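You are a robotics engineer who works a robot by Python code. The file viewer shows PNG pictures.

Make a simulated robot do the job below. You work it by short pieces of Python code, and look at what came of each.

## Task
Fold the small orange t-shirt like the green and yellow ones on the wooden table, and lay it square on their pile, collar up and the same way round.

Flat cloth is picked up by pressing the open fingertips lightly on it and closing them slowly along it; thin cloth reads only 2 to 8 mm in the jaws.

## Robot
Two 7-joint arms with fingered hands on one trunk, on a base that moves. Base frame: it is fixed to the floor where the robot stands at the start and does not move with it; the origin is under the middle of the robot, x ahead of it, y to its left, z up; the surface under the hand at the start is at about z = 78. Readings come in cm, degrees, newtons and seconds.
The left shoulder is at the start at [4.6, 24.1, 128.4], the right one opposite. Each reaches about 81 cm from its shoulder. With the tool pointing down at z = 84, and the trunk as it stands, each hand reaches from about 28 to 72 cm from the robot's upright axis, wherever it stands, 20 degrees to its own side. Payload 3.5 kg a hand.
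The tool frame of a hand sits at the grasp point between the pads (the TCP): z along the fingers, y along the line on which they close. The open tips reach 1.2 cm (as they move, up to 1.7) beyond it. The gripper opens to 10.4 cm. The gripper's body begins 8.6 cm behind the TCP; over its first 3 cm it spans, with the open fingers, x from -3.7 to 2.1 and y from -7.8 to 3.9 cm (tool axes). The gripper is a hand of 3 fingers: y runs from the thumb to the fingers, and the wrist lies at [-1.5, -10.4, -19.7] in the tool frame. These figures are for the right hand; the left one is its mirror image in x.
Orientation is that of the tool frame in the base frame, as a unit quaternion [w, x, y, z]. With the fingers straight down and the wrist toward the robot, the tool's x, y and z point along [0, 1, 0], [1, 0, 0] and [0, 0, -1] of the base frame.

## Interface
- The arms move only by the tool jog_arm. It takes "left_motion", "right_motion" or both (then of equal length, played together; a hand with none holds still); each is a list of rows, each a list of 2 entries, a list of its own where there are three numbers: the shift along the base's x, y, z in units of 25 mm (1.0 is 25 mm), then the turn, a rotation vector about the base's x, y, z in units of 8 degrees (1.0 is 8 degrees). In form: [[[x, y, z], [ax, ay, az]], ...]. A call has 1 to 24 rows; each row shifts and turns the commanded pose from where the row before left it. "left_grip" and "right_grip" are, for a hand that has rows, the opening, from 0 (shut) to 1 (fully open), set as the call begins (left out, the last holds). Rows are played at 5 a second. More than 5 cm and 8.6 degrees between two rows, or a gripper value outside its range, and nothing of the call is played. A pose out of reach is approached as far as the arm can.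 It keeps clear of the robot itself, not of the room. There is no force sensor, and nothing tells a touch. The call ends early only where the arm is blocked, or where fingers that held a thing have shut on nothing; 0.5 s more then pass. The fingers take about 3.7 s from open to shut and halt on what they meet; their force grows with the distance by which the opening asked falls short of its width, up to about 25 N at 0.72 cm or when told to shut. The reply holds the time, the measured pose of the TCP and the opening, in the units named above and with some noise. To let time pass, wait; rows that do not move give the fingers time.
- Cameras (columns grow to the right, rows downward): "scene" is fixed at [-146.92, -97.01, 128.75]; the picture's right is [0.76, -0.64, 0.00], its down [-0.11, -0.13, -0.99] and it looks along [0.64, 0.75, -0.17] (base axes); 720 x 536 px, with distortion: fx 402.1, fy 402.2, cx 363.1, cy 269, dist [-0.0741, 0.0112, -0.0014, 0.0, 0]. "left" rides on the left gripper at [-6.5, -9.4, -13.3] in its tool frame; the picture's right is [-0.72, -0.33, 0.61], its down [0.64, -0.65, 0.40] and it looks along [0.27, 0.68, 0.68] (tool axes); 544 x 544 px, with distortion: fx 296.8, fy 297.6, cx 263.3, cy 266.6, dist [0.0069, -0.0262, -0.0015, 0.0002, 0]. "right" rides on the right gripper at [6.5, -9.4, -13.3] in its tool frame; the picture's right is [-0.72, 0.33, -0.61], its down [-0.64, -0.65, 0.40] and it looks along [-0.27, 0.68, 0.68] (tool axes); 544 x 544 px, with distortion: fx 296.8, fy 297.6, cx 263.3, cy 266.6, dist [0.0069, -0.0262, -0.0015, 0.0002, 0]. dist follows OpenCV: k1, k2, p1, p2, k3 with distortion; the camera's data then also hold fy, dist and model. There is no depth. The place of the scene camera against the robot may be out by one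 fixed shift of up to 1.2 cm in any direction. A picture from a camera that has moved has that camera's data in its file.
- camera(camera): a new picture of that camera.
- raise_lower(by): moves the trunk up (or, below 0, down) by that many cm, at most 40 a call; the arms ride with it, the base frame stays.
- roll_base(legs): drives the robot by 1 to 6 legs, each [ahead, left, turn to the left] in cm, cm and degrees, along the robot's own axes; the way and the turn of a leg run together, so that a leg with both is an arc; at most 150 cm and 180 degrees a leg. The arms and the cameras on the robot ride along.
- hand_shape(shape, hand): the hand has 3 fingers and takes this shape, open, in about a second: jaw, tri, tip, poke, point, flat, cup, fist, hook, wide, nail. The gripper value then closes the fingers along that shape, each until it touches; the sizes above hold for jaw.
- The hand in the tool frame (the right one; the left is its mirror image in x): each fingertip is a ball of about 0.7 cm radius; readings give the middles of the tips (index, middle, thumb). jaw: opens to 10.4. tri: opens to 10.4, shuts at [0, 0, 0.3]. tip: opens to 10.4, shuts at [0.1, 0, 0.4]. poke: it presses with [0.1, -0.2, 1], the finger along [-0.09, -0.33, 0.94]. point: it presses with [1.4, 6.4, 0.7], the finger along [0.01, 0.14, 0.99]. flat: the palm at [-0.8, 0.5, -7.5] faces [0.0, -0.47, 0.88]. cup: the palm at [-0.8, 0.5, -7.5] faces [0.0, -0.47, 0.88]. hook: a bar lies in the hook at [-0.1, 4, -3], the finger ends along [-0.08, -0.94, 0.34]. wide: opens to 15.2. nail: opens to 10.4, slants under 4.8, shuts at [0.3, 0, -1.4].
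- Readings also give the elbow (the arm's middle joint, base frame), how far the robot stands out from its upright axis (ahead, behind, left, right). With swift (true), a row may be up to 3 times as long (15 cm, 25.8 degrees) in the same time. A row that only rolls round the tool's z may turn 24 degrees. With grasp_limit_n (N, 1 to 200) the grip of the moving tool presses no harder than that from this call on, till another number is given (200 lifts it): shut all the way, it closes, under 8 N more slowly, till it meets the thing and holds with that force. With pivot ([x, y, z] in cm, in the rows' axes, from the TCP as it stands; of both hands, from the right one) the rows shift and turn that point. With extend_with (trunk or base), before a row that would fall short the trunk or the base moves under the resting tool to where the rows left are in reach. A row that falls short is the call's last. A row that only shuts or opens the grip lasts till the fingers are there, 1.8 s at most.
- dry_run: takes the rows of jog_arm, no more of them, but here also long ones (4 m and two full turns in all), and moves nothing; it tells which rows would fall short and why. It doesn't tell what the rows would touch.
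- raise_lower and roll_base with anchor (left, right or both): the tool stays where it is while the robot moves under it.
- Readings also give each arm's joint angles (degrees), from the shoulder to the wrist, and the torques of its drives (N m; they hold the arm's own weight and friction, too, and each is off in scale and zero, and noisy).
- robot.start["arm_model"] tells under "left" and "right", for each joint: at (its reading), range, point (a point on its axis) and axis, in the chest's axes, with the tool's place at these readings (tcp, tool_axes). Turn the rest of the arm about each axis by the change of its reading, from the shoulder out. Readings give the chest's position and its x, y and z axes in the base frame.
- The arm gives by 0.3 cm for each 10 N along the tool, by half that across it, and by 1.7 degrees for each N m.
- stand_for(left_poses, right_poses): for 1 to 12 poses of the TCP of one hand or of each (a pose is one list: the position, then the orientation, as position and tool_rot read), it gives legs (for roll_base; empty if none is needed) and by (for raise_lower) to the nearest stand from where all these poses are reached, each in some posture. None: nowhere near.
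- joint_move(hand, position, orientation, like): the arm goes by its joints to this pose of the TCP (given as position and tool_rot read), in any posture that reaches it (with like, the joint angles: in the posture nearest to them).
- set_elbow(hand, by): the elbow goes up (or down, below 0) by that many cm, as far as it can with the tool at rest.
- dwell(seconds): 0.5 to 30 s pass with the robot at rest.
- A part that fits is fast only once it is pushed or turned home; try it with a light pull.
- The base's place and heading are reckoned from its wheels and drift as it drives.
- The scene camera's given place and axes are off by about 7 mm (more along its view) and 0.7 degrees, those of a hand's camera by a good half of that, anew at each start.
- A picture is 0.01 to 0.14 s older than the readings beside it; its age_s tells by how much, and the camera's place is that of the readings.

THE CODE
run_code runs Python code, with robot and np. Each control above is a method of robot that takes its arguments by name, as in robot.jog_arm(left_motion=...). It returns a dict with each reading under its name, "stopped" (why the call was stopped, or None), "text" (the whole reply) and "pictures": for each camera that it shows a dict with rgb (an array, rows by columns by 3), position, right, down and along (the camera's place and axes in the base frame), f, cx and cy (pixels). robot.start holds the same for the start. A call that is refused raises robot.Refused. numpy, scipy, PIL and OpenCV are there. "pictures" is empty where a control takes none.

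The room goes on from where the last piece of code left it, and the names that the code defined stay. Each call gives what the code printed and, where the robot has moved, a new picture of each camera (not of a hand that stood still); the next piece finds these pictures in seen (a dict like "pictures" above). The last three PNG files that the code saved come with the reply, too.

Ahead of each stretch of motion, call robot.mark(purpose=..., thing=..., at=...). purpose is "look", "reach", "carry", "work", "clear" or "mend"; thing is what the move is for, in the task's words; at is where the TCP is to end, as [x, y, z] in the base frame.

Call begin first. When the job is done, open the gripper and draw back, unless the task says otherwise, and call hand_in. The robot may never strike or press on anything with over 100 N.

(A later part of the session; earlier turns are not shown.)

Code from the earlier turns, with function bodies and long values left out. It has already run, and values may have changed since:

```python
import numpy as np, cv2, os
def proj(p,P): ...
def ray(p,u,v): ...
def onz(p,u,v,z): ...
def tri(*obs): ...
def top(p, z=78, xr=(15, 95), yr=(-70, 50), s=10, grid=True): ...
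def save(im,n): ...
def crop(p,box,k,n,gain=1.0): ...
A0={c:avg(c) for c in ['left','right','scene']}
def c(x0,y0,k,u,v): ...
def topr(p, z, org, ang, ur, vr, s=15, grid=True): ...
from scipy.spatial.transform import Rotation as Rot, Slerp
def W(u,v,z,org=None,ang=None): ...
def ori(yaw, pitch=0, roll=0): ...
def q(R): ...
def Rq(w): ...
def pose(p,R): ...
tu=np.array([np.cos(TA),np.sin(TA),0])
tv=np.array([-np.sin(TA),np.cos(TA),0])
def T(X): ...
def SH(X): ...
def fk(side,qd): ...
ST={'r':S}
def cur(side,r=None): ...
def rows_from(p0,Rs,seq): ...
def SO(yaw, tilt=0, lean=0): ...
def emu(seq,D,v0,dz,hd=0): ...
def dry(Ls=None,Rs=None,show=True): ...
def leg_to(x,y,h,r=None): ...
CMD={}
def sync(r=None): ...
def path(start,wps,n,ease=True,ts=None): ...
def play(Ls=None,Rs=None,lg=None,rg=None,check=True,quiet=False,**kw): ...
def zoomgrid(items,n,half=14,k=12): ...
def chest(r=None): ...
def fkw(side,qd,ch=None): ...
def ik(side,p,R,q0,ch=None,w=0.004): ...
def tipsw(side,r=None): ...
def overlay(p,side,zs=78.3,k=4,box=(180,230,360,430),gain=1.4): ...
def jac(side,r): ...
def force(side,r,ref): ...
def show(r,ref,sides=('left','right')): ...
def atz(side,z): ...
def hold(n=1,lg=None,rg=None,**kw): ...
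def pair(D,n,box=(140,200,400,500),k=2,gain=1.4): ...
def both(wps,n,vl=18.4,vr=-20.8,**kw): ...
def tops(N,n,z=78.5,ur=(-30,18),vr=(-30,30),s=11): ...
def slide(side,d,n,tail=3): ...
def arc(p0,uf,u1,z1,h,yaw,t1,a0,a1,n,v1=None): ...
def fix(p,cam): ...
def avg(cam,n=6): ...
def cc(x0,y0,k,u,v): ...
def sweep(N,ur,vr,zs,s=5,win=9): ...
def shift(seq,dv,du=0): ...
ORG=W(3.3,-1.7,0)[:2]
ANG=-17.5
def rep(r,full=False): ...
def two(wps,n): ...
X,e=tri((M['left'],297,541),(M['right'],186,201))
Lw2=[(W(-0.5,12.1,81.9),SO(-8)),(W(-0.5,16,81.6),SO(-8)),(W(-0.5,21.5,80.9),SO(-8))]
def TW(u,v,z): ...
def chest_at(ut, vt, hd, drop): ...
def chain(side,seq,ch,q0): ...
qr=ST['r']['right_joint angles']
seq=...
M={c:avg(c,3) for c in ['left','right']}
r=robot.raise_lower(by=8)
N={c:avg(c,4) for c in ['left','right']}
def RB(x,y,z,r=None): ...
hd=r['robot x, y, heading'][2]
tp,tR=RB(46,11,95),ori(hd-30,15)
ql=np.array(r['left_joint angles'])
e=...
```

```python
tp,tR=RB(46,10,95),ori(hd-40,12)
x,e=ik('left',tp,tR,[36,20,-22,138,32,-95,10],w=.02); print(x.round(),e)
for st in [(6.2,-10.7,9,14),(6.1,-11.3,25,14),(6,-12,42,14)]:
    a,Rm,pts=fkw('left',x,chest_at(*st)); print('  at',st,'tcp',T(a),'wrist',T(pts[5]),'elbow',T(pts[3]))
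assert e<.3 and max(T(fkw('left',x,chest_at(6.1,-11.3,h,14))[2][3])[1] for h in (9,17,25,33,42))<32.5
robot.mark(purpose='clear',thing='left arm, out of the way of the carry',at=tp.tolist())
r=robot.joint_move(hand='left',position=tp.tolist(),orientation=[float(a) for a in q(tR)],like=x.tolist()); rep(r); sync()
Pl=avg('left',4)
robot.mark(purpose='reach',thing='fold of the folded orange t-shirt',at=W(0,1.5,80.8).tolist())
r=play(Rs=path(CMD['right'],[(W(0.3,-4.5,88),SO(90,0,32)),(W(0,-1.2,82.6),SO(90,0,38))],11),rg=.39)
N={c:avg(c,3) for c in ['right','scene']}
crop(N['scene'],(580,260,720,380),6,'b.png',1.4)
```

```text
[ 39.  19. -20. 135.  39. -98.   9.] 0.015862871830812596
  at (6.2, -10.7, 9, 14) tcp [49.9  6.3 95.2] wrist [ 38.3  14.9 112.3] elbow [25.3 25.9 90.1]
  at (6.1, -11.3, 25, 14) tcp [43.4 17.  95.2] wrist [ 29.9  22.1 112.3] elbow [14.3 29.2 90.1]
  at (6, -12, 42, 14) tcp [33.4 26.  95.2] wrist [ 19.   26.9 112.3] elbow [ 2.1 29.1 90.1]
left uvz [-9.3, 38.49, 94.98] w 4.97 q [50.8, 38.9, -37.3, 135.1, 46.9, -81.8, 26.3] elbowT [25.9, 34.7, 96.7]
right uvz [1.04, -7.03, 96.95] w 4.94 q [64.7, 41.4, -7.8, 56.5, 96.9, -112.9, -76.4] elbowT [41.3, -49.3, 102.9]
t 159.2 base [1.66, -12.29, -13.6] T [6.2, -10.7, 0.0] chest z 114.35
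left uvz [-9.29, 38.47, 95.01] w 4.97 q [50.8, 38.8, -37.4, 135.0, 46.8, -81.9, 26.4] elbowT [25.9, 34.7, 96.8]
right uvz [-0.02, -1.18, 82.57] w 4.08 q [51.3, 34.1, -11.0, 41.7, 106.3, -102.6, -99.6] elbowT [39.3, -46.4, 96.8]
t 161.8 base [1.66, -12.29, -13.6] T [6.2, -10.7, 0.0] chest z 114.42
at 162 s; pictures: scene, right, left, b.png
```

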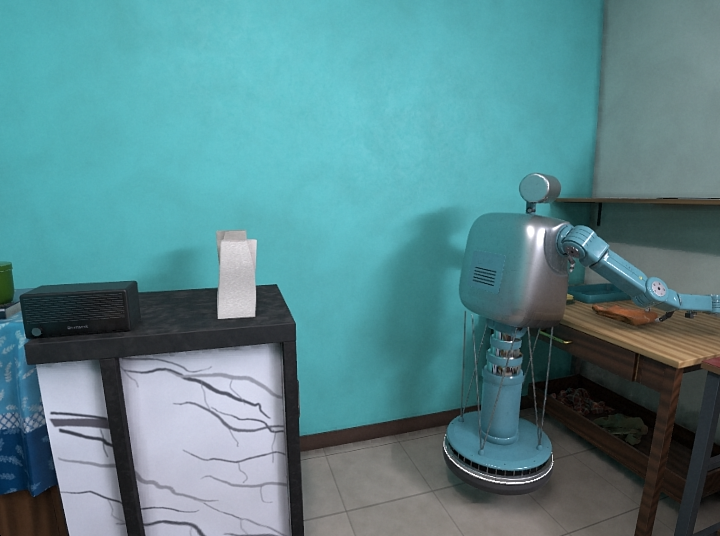

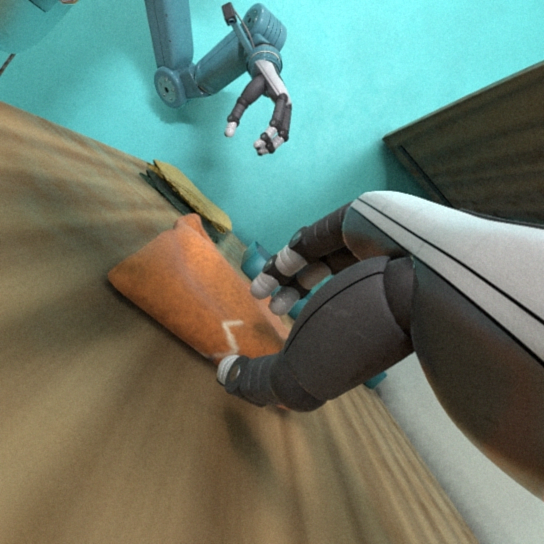

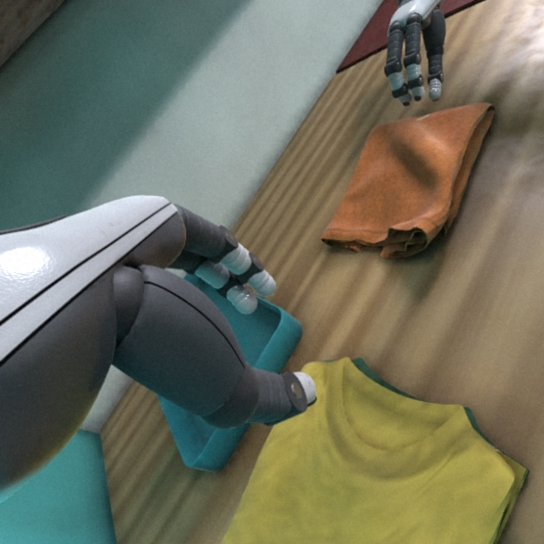

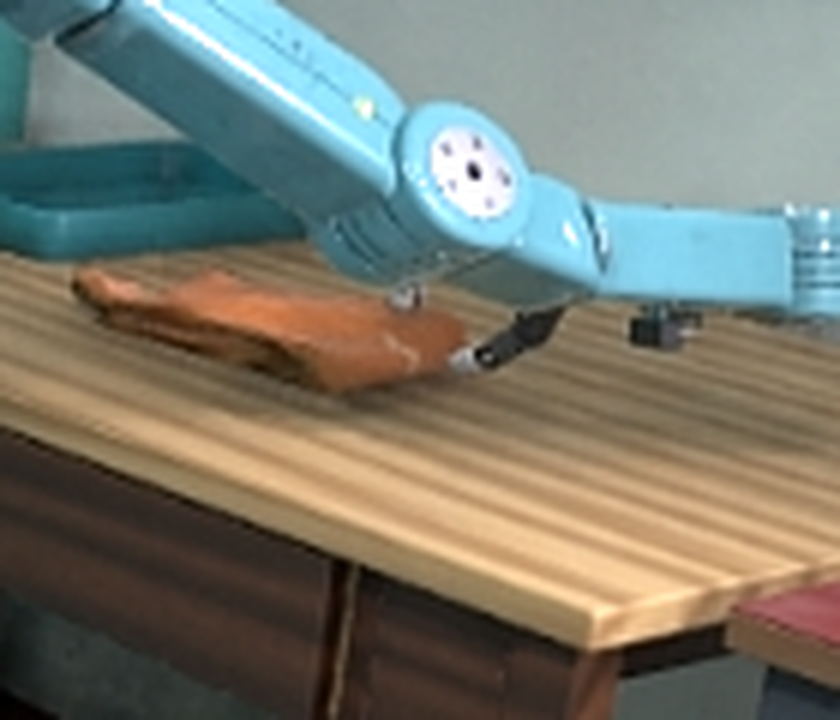

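```python
print(ST['r']['left_joint torques'],ST['r']['stands out'])
robot.mark(purpose='clear',thing='left elbow, away from the wall',at=ST['r']['left_position'])
r=robot.set_elbow(hand='left',by=-7); rep(r); print(r['stands out'],r['left_joint torques'])
robot.mark(purpose='reach',thing='fold of the folded orange t-shirt',at=W(0,1.6,80.8).tolist())
ref=r
r=play(Rs=path(CMD['right'],[(W(0,-0.2,81.1),SO(90,0,38)),(W(0,1.7,80.8),SO(90,0,38))],6)); show(r,ref,['right'])
print([SH(t).tolist() for t in tipsw('right')])
N={c:avg(c,3) for c in ['left','right','scene']}
crop(N['scene'],(600,280,700,345),10,'b.png',1.4)
crop(N['right'],(80,200,340,460),3,'a.png',1.4)
```

```text
[7.36, 0.58, 3.9, 0.73, -0.15, 1.05, 0.0] [57.0, 24.0, 49.0, 55.0]
left uvz [-9.36, 38.39, 94.96] w 4.97 q [39.3, 20.7, -20.9, 135.1, 39.8, -97.2, 10.5] elbowT [25.6, 26.6, 90.2]
right uvz [-0.02, -1.21, 82.61] w 4.08 q [51.1, 34.2, -10.9, 42.2, 106.4, -102.6, -99.3] elbowT [39.2, -46.4, 96.6]
t 162.8 base [1.66, -12.29, -13.6] T [6.2, -10.7, 0.0] chest z 114.34
[57.0, 24.0, 40.0, 55.0] [7.24, -0.71, 2.29, 1.58, -0.08, 0.94, 0.01]
left uvz [-9.34, 38.42, 95.0] w 4.97 q [39.4, 20.8, -21.1, 135.1, 39.7, -97.2, 10.7] elbowT [25.7, 26.6, 90.3]
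right uvz [-0.07, 1.74, 80.85] w 4.08 q [48.4, 31.5, -10.9, 45.4, 105.4, -99.0, -98.7] elbowT [38.7, -45.3, 95.2]
t 164.3 base [1.66, -12.29, -13.6] T [6.2, -10.7, 0.0] chest z 114.34
  right cmd z 80.80 z 80.85 F [0.6 0.4 0.4] tips [[0.61, 2.63, 0.39], [-1.11, 2.7, 0.41], [-0.02, -2.8, 0.31]] w 4.08
[[-0.69, 4.05, 82.16], [1.03, 4.12, 82.2], [-0.03, -0.28, 78.88]]
at 165 s; pictures: scene, right, b.png, a.png
```

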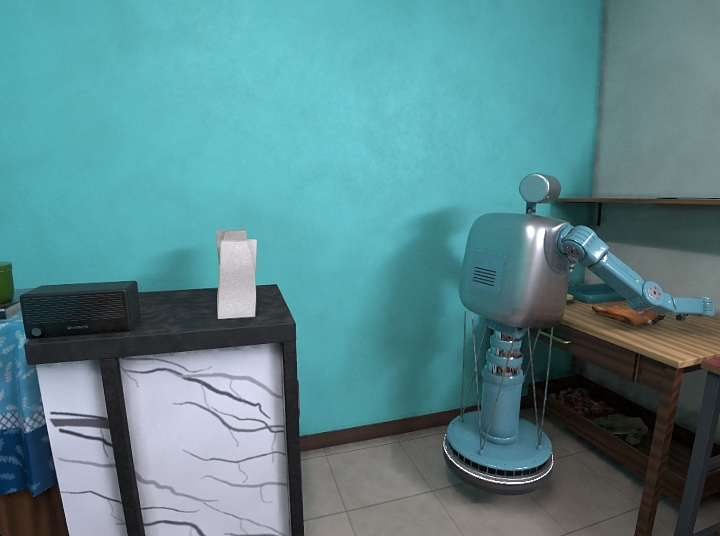

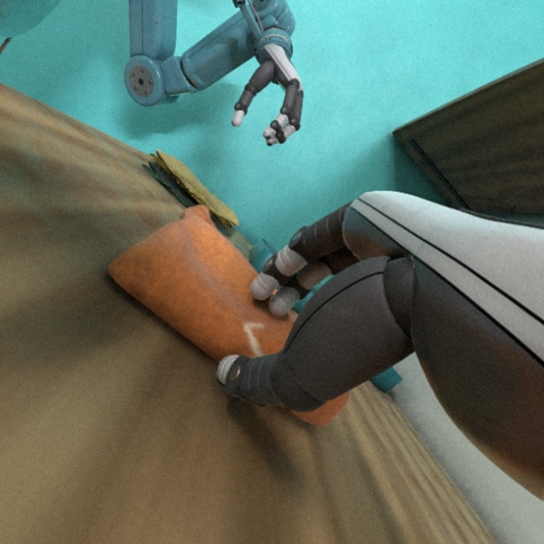

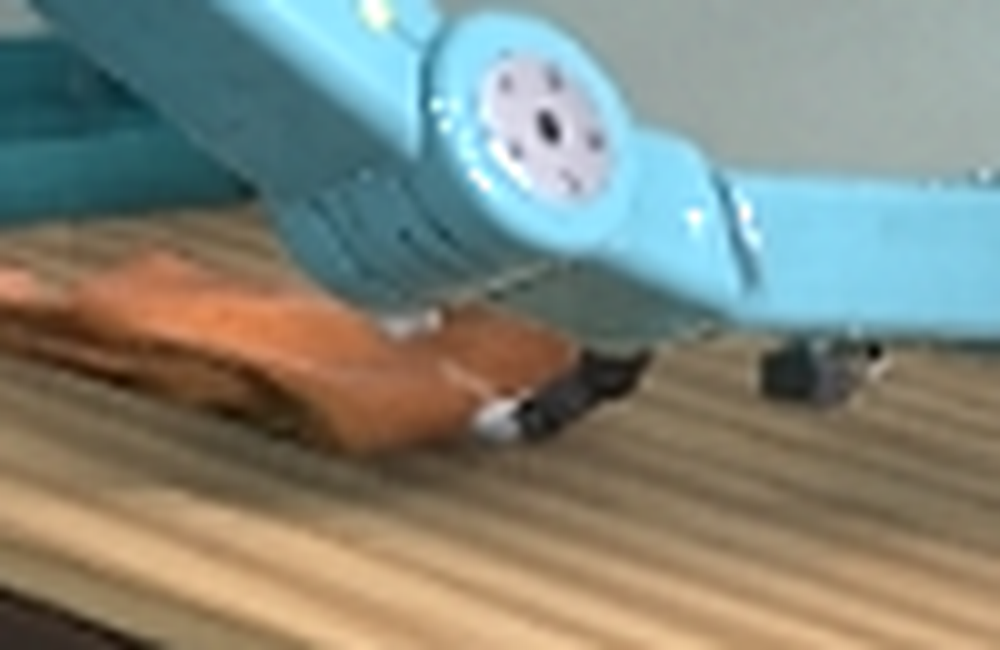

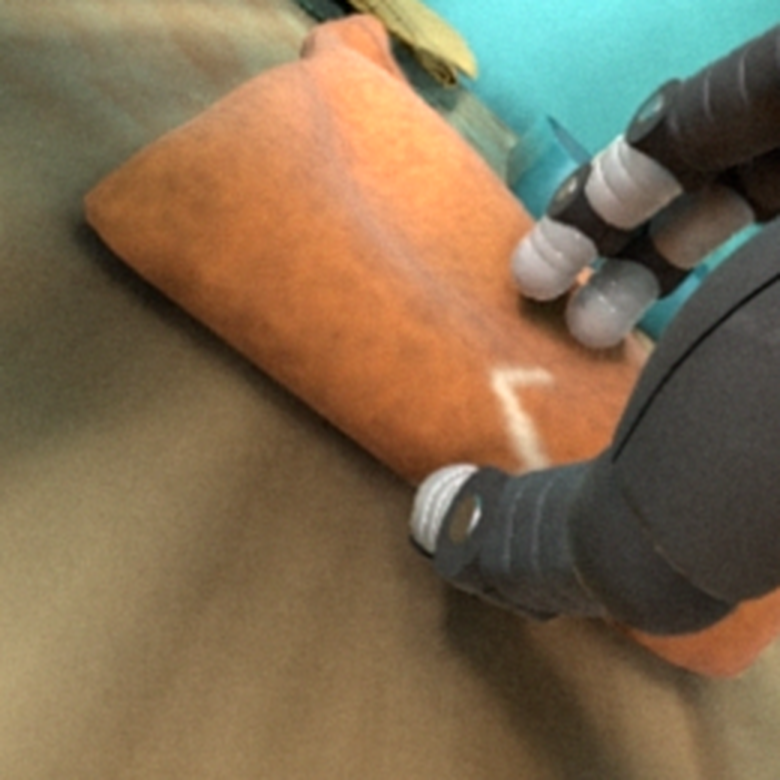

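```python
Rg=SO(90,0,38)
seq=[(W(0,1.7+.5*s,80.8-1.0*s),Rg) for s in [0,.15,.32,.5,.68,.85,1,1,1,1]]
r=play(Rs=seq,rg=0,check=False,grasp_limit_n=10); show(r,ref,['right'])
M={c:avg(c,2) for c in ['left','right','scene']}
robot.mark(purpose='carry',thing='folded orange t-shirt, turned over onto the pile',at=TW(50,22.5,84.5).tolist())
r=play(Rs=path(CMD['right'],[(W(0,2.5,83),SO(90,0,37)),(W(-.5,4.5,88.5),SO(90,0,30))],9)); show(r,ref,['right'])
N={c:avg(c,2) for c in ['left','right','scene']}
crop(M['right'],(80,200,340,460),3,'a.png',1.4)
crop(N['scene'],(580,260,720,380),6,'b.png',1.4)
crop(N['left'],(290,30,544,290),3,'c.png',1.4)
```

```text
left uvz [-9.38, 38.42, 95.0] w 4.97 q [39.4, 20.8, -21.1, 135.1, 39.7, -97.2, 10.7] elbowT [25.7, 26.6, 90.3]
right uvz [0.04, 2.11, 80.1] w 0.0 q [48.8, 30.7, -11.3, 43.5, 104.7, -98.7, -100.3] elbowT [38.9, -44.8, 95.1]
t 168.5 base [1.66, -12.29, -13.6] T [6.2, -10.7, 0.0] chest z 114.35
  right cmd z 79.80 z 80.1 F [-0.1 -2.1  6.1] tips [[0.52, 0.23, 0.42], [-1.17, 0.35, 0.47], [-0.12, -1.42, 0.29]] w 0.0
left uvz [-9.34, 38.42, 95.0] w 4.97 q [39.5, 20.8, -21.1, 135.1, 39.7, -97.2, 10.7] elbowT [25.7, 26.6, 90.3]
right uvz [-0.5, 4.51, 88.52] w 0.0 q [46.3, 36.3, -12.4, 72.5, 105.2, -92.8, -75.8] elbowT [37.6, -47.5, 95.6]
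t 170.7 base [1.66, -12.29, -13.6] T [6.2, -10.7, 0.0] chest z 114.34
  right cmd z 88.50 z 88.52 F [-0.   1.3 -0. ] tips [[0.52, 0.23, 0.42], [-1.08, 0.17, 0.55], [-0.12, -1.42, 0.29]] w 0.0
at 171 s; pictures: scene, right, a.png, b.png, c.png
```

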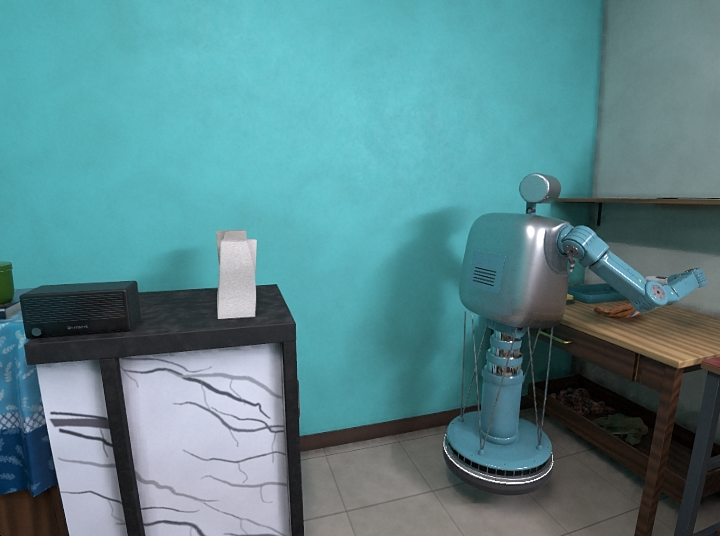

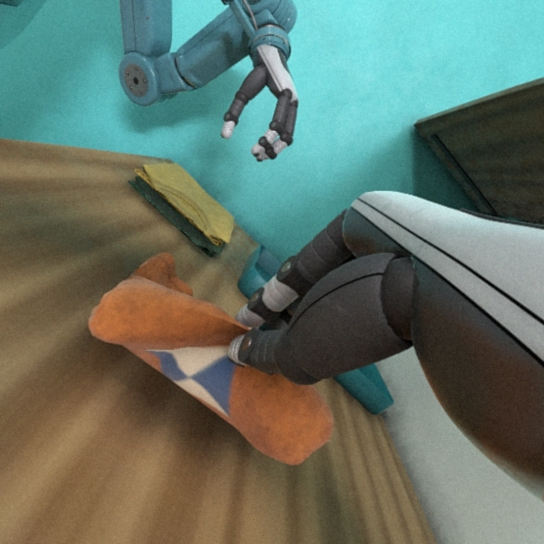

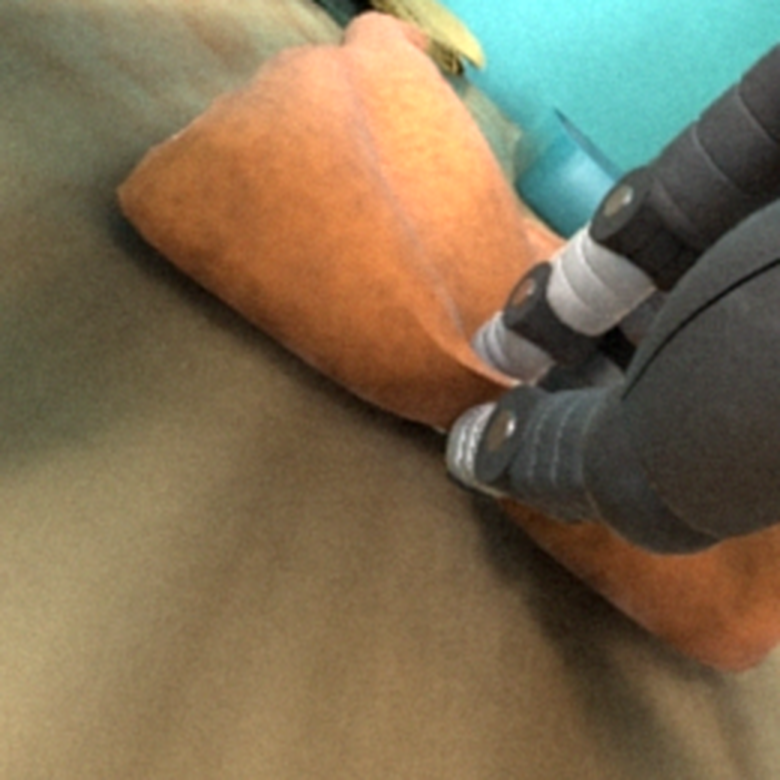

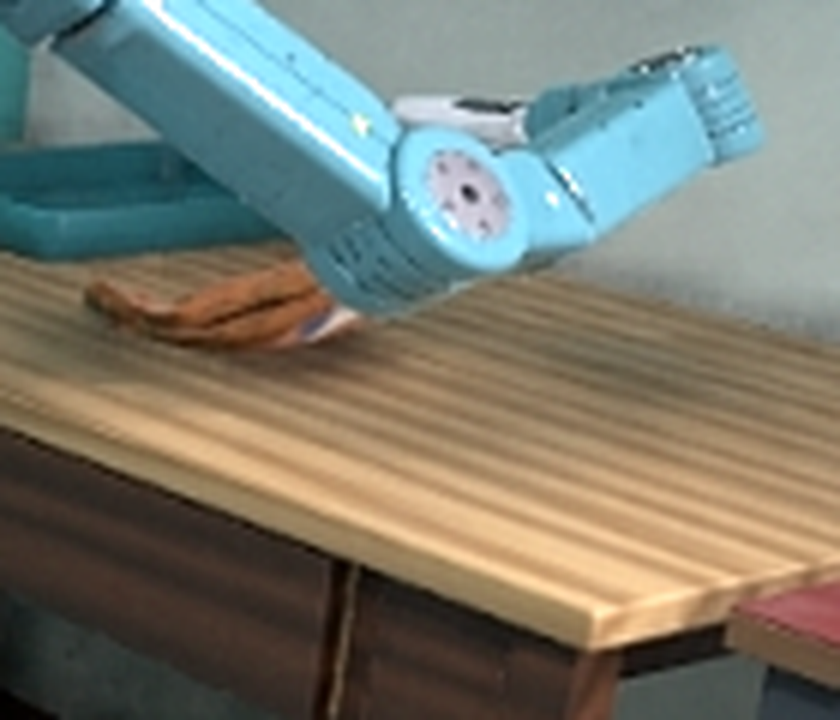

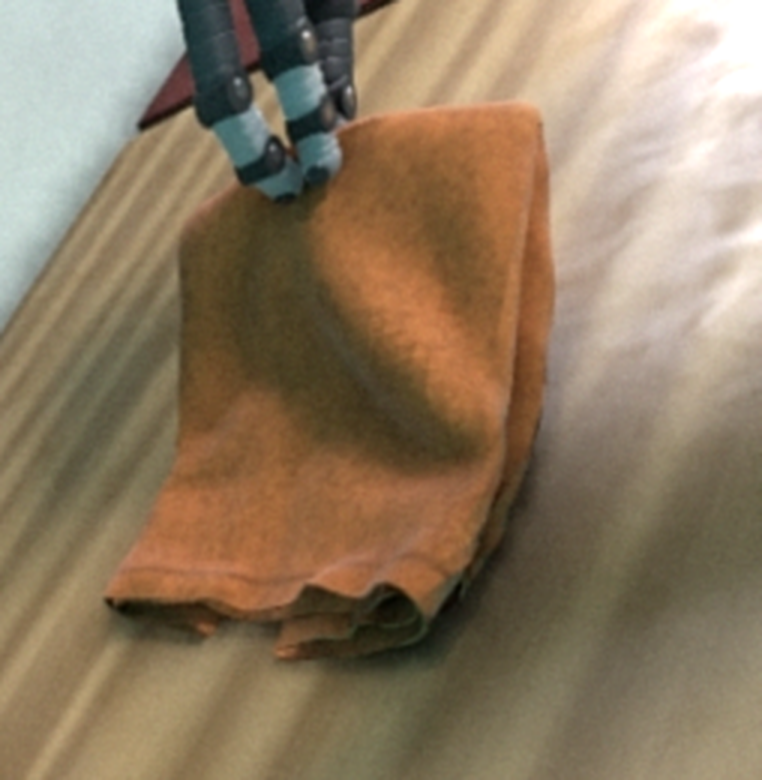

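```python
Pl2=avg('left',6)
r=play(Rs=path(CMD['right'],[(W(-3,7,97),SO(88,0,16)),(TW(51,-24,106.5),SO(78,0,0))],18)); show(r,ref,['right'])
N={c:avg(c,1) for c in ['left','right','scene']}
PO=np.array([52.0,-5.0]); 
save(np.hstack([topr(Pl2,82.2,PO,-19,(-13,13),(-16,14),22),topr(fix(A0['left'],'left'),82.2,PO,-19,(-13,13),(-16,14),22)]),'a.png')
crop(N['scene'],(560,220,720,380),5,'b.png',1.4)
save(N['left']['rgb'],'c.png')
```

```text
left uvz [-9.35, 38.43, 95.01] w 4.97 q [39.4, 20.8, -21.1, 135.1, 39.7, -97.2, 10.7] elbowT [25.7, 26.6, 90.3]
right uvz [-11.09, 8.27, 106.52] w 0.0 q [71.9, 47.7, -25.0, 117.5, 100.3, -100.0, -11.3] elbowT [41.2, -51.2, 106.1]
t 174.9 base [1.66, -12.29, -13.6] T [6.2, -10.7, 0.0] chest z 114.35
  right cmd z 106.50 z 106.52 F [-13.   -3.6   2.6] tips [[0.49, 0.11, 0.37], [-1.13, 0.18, 0.45], [-0.12, -1.42, 0.29]] w 0.0
at 176 s; pictures: scene, right, a.png, b.png, c.png
```

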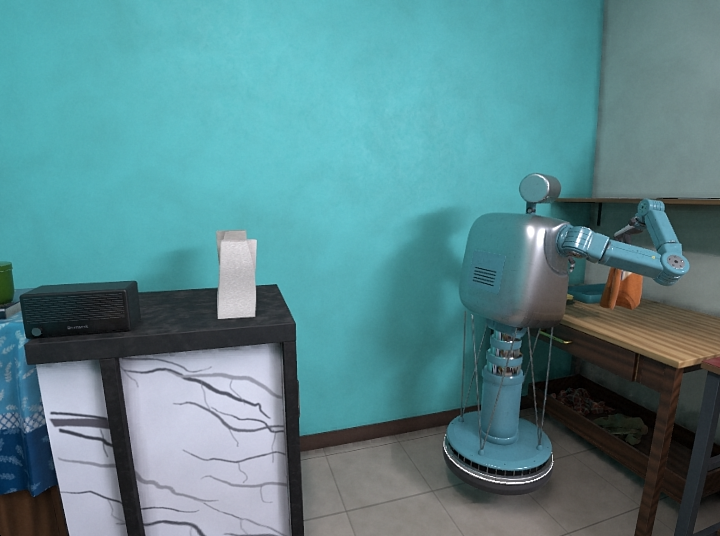

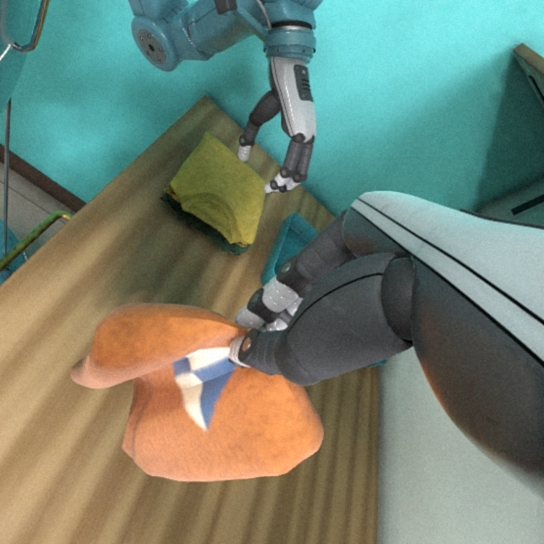

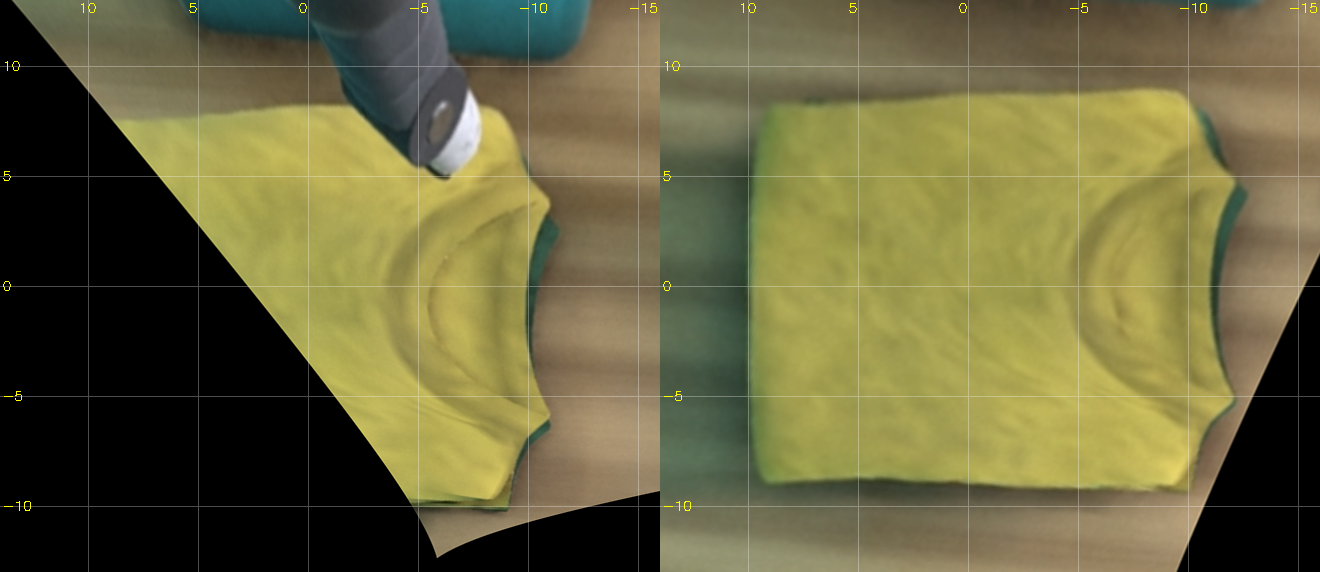

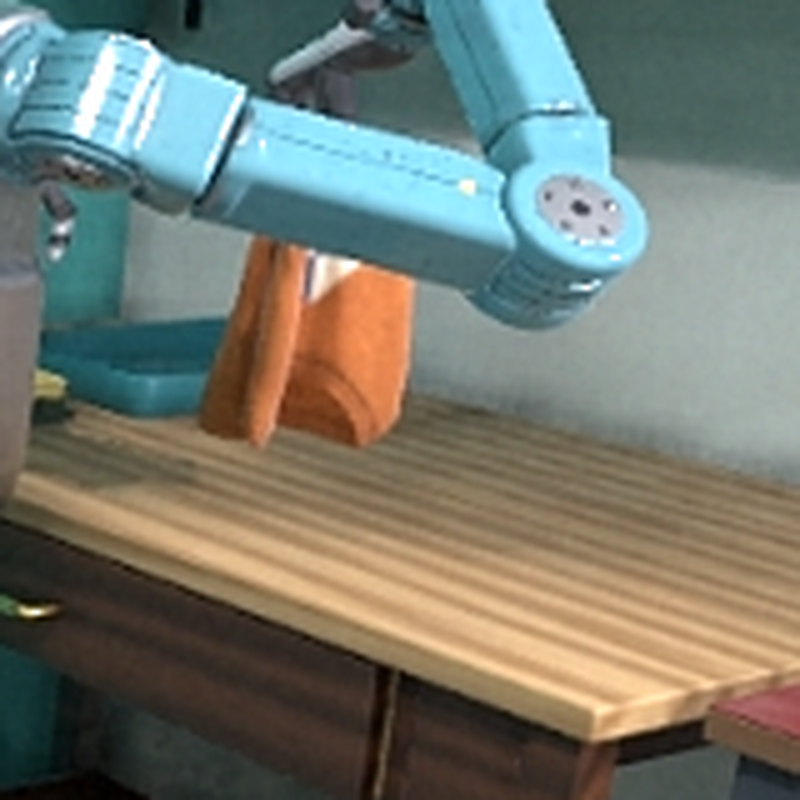

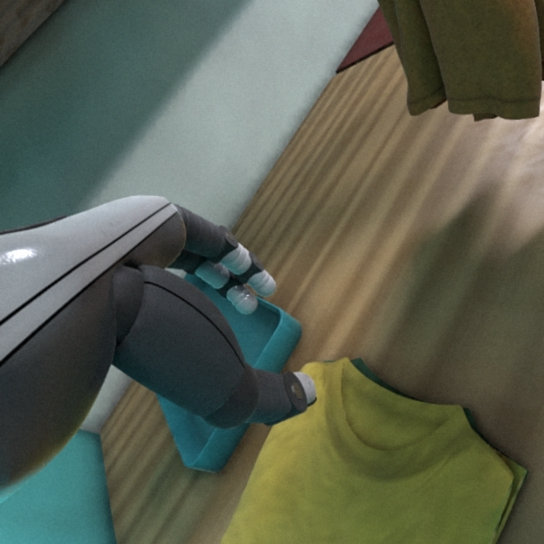

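```python
N={c:avg(c,3) for c in ['left','right','scene']}
crop(N['scene'],(590,245,670,325),11,'b.png',1.4)
crop(N['right'],(40,260,360,520),3,'a.png',1.1)
crop(N['left'],(364,0,544,150),5,'c.png',2.5)
```

```text
at 176 s; pictures: b.png, a.png, c.png
```

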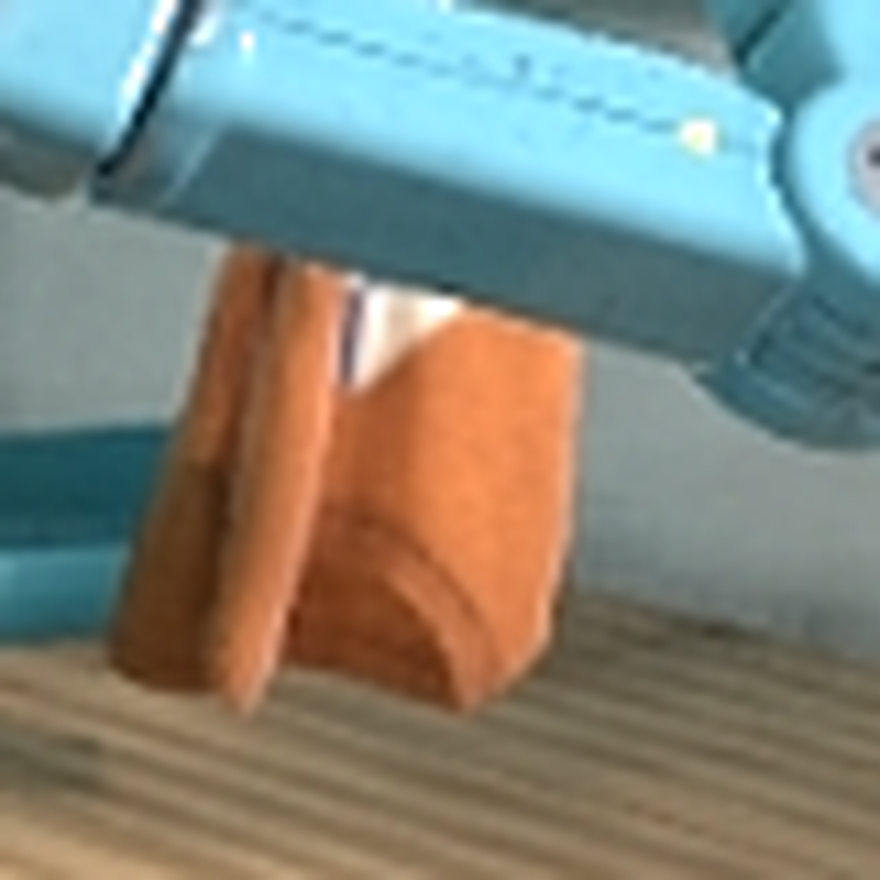

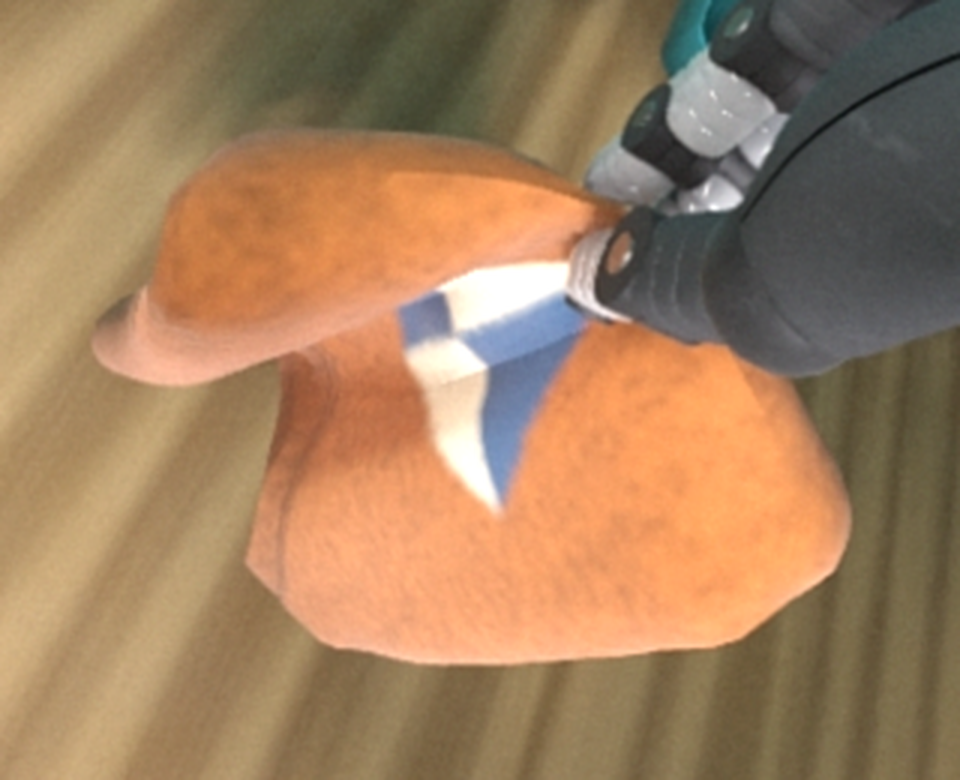

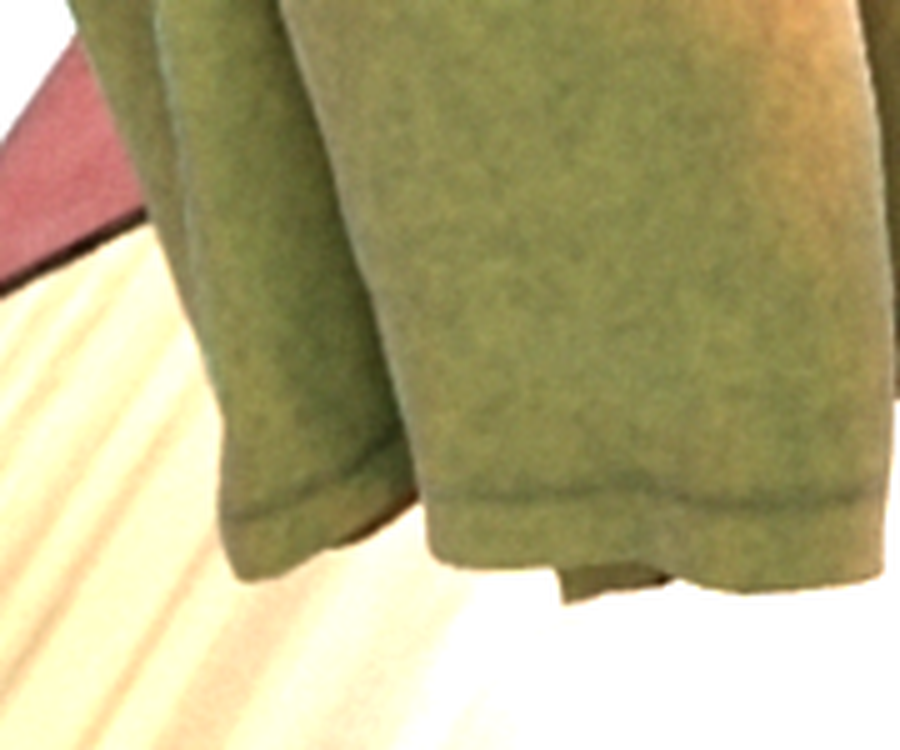

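```python
o,d=ray(N['scene'],590+245/11,245+715/11); X=o+d*(45-o@tu)/(d@tu); print('lower end',T(X))
r=robot.roll_base(legs=[[0,0,31]]); rep(r); sync(); print(T(CMD['right'][0]),r['stands out'])
r2=robot.dwell(seconds=0.8); rep(r2); sync()
N={c:avg(c,2) for c in ['left','right','scene']}
save(np.hstack([topr(N['left'],82.2,PO,-19,(-13,13),(-16,14),22),topr(N['right'],82.2,PO,-19,(-13,13),(-16,14),22)]),'a.png')
```

```text
lower end [ 45.  -29.9  85.1]
left uvz [-22.49, 59.96, 94.99] w 4.97 q [39.4, 20.9, -21.0, 135.1, 39.8, -97.1, 10.7] elbowT [3.6, 31.4, 90.3]
right uvz [-8.39, 33.17, 106.46] w 0.0 q [71.8, 47.8, -24.9, 117.5, 100.3, -100.1, -11.3] elbowT [57.3, -27.3, 106.1]
t 178.2 base [1.68, -12.3, 17.1] T [6.3, -10.7, 0.0] chest z 114.34
[ 51.5   1.1 106.5] [52.0, 24.0, 41.0, 53.0]
left uvz [-22.5, 59.95, 95.0] w 4.97 q [39.4, 20.8, -21.1, 135.1, 39.7, -97.2, 10.7] elbowT [3.6, 31.4, 90.3]
right uvz [-8.37, 33.17, 106.45] w 0.0 q [71.7, 47.8, -24.9, 117.5, 100.3, -100.0, -11.3] elbowT [57.3, -27.3, 106.1]
t 179.3 base [1.68, -12.31, 17.2] T [6.3, -10.7, 0.0] chest z 114.35
at 182 s; pictures: scene, right, left, a.png
```

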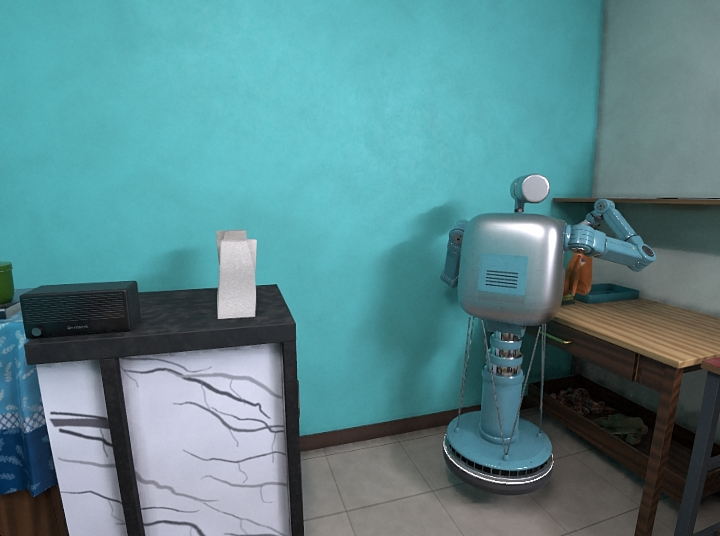

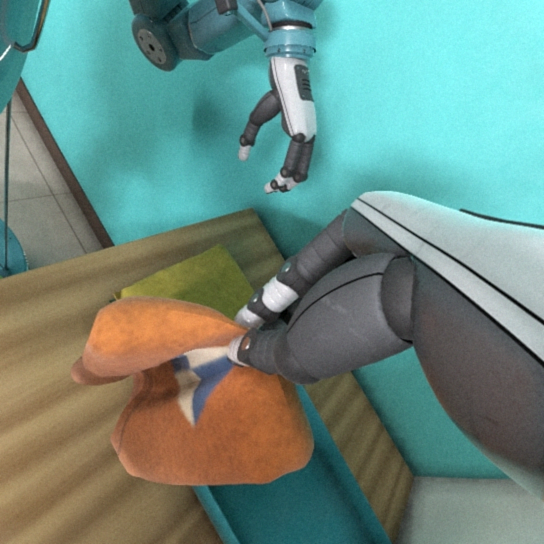

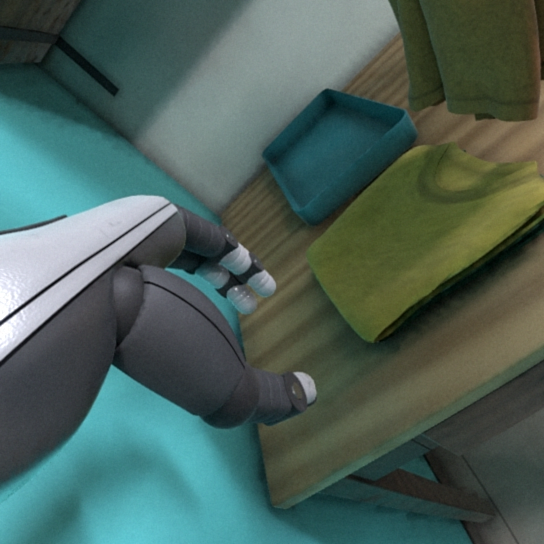

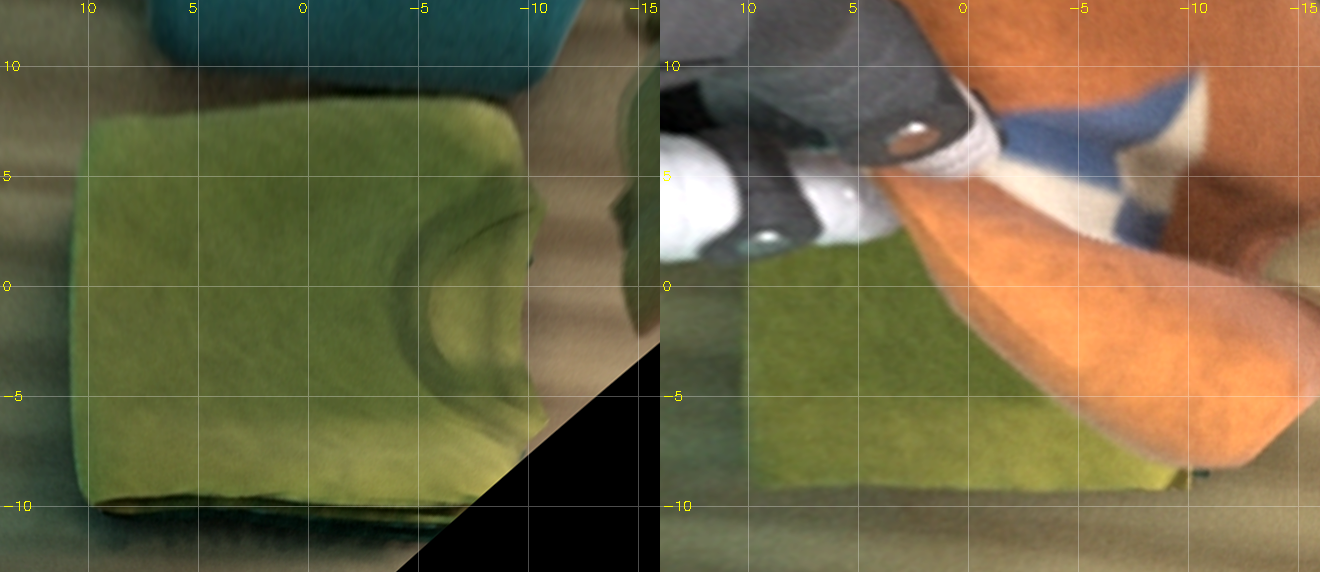

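```python
ORG2,ANG2=ORG.copy(),ANG
ORG=PO.copy(); ANG=-19
X,e=tri((N['left'],374,339),(N['right'],220,243)); print('near fold corner',SH(X),e)
print('tcp',SH(CMD['right'][0]))
nv=W(0,1,0)-W(0,0,0)
for uv in [(410,116),(448,112),(538,119),(477,120)]:
    o,d=ray(N['left'],*uv); print(uv,[SH(o+d*((W(0,v,0)-o)@nv)/(d@nv)).round(1).tolist() for v in (-14,-11,-8)])
crop(N['scene'],(545,240,625,320),11,'b.png',1.4)
U=-0.5
Rw=[(W(U,-13.5,104.5),SO(90,0,-2)),(W(U,-6,103),SO(90,0,-8)),(W(U,2,98.5),SO(90,0,-16)),(W(U,7.3,92),SO(90,0,-24)),(W(U,9.3,85),SO(90,0,-30))]
d=dry(Rs=Rw)
```

```text
near fold corner [-9.34  9.79 81.78] [0.21, 0.21]
tcp [  0.75 -14.24 106.45]
(410, 116) [[15.8, -14.0, 81.1], [9.6, -11.0, 84.8], [3.4, -8.0, 88.6]]
(448, 112) [[7.5, -14.0, 82.8], [2.5, -11.0, 86.3], [-2.5, -8.0, 89.8]]
(538, 119) [[-4.0, -14.0, 83.6], [-7.3, -11.0, 87.0], [-10.6, -8.0, 90.3]]
(477, 120) [[3.4, -14.0, 82.2], [-1.0, -11.0, 85.8], [-5.4, -8.0, 89.4]]
every row is in reach
at 183 s; pictures: scene, b.png
```

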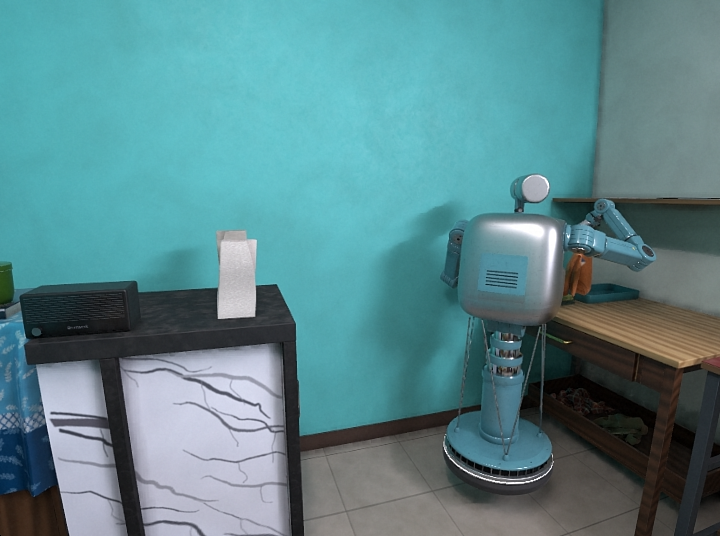

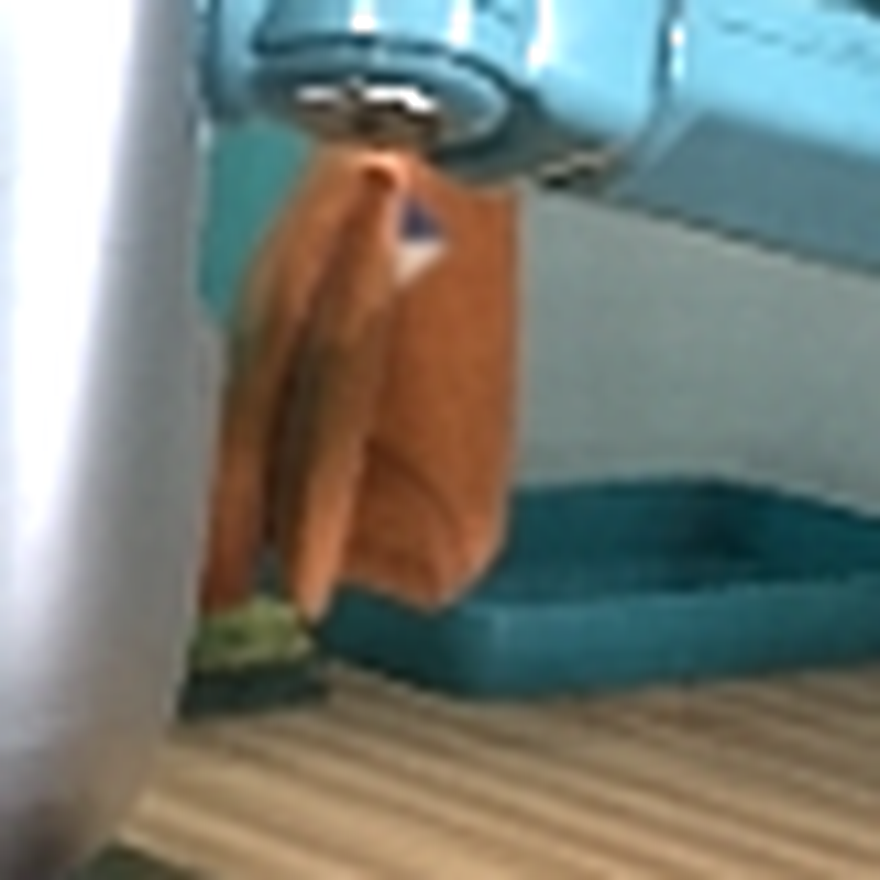

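```python
U=-0.55
robot.mark(purpose='carry',thing='folded orange t-shirt, onto the pile',at=W(U,9.3,84.5).tolist())
Rw=[(W(U,-14.0,103.6),SO(92,0,-1)),(W(U,-10.5,102.3),SO(90,0,-5)),(W(U,-4.5,101.7),SO(90,0,-10)),(W(U,2.2,98),SO(90,0,-17)),(W(U,5.6,94.5),SO(90,0,-22))]
r=play(Rs=path(CMD['right'],Rw,24))
N={c:avg(c,2) for c in ['left','right','scene']}
crop(N['left'],(264,0,544,360),3,'a.png',2.0)
```

```text
left uvz [-14.08, 12.17, 94.99] w 4.97 q [39.5, 20.8, -21.1, 135.2, 39.8, -97.3, 10.7] elbowT [3.7, 31.4, 90.2]
right uvz [-0.61, 5.61, 94.46] w 0.0 q [85.0, 12.0, -61.1, 81.4, 67.9, -97.0, 7.3] elbowT [53.3, -7.6, 107.2]
t 187.9 base [1.68, -12.31, 17.2] T [6.3, -10.7, 0.0] chest z 114.3
at 188 s; pictures: scene, right, a.png
```

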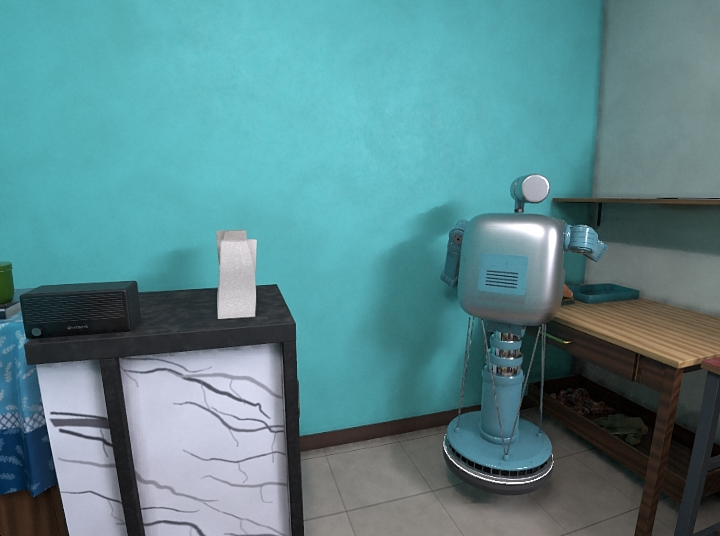

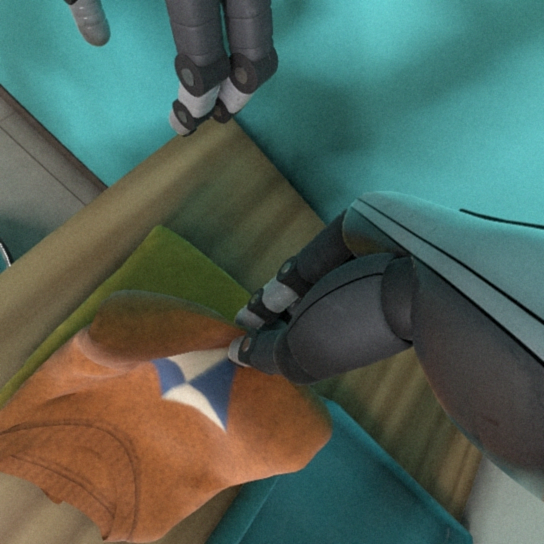

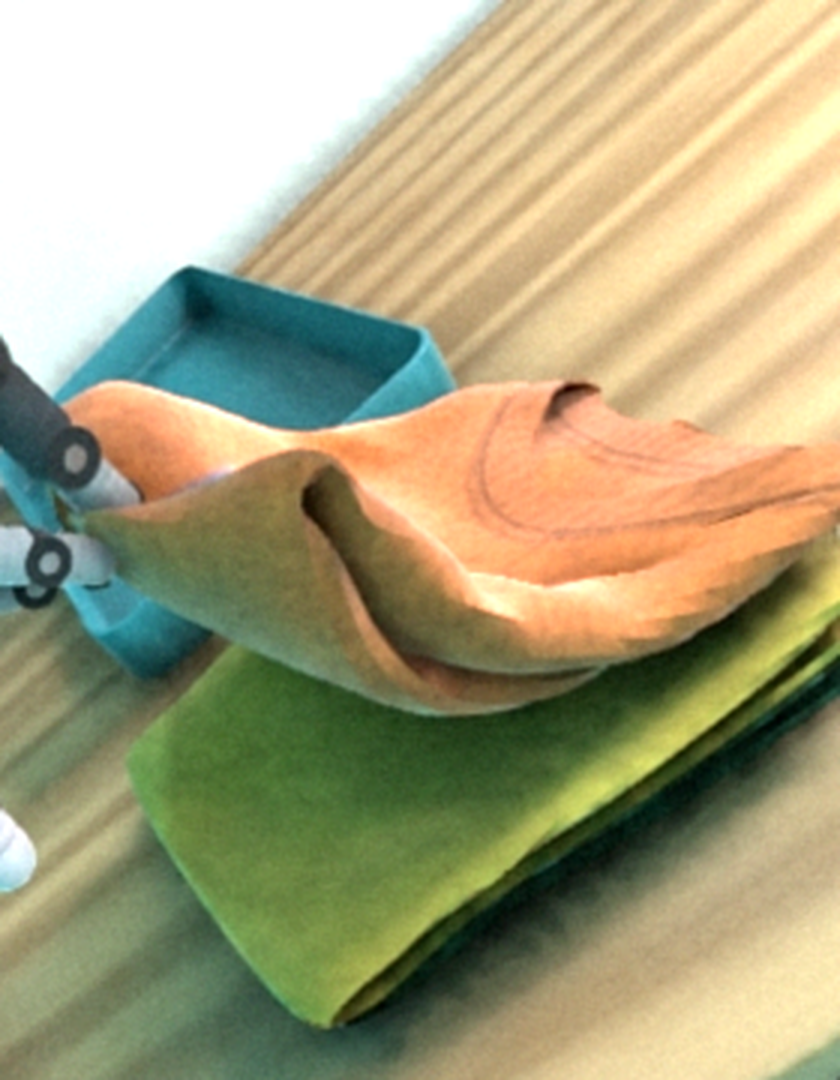

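```python
for n,l,rr in [('far collar tip',cc(264,0,3,598,387),(104,539)),('hem peek',cc(264,0,3,690,423),(58,503)),('near fold corner',cc(264,0,3,310,490),(83,345))]:
    X,e=tri((N['left'],*l),(N['right'],*rr)); print(n,SH(X),e)
save(np.vstack([np.hstack([topr(N[c],z,ORG,ANG,(-13,13),(-18,14),19) for c in ['left','right']]) for z in (82.2,84.5)]),'a.png')
```

```text
far collar tip [  3.35 -12.14  82.68] [0.11, 0.11]
hem peek [ -1.23 -11.45  82.61] [0.18, 0.18]
near fold corner [-7.04  0.45 94.5 ] [0.47, 0.47]
at 188 s; pictures: a.png
```

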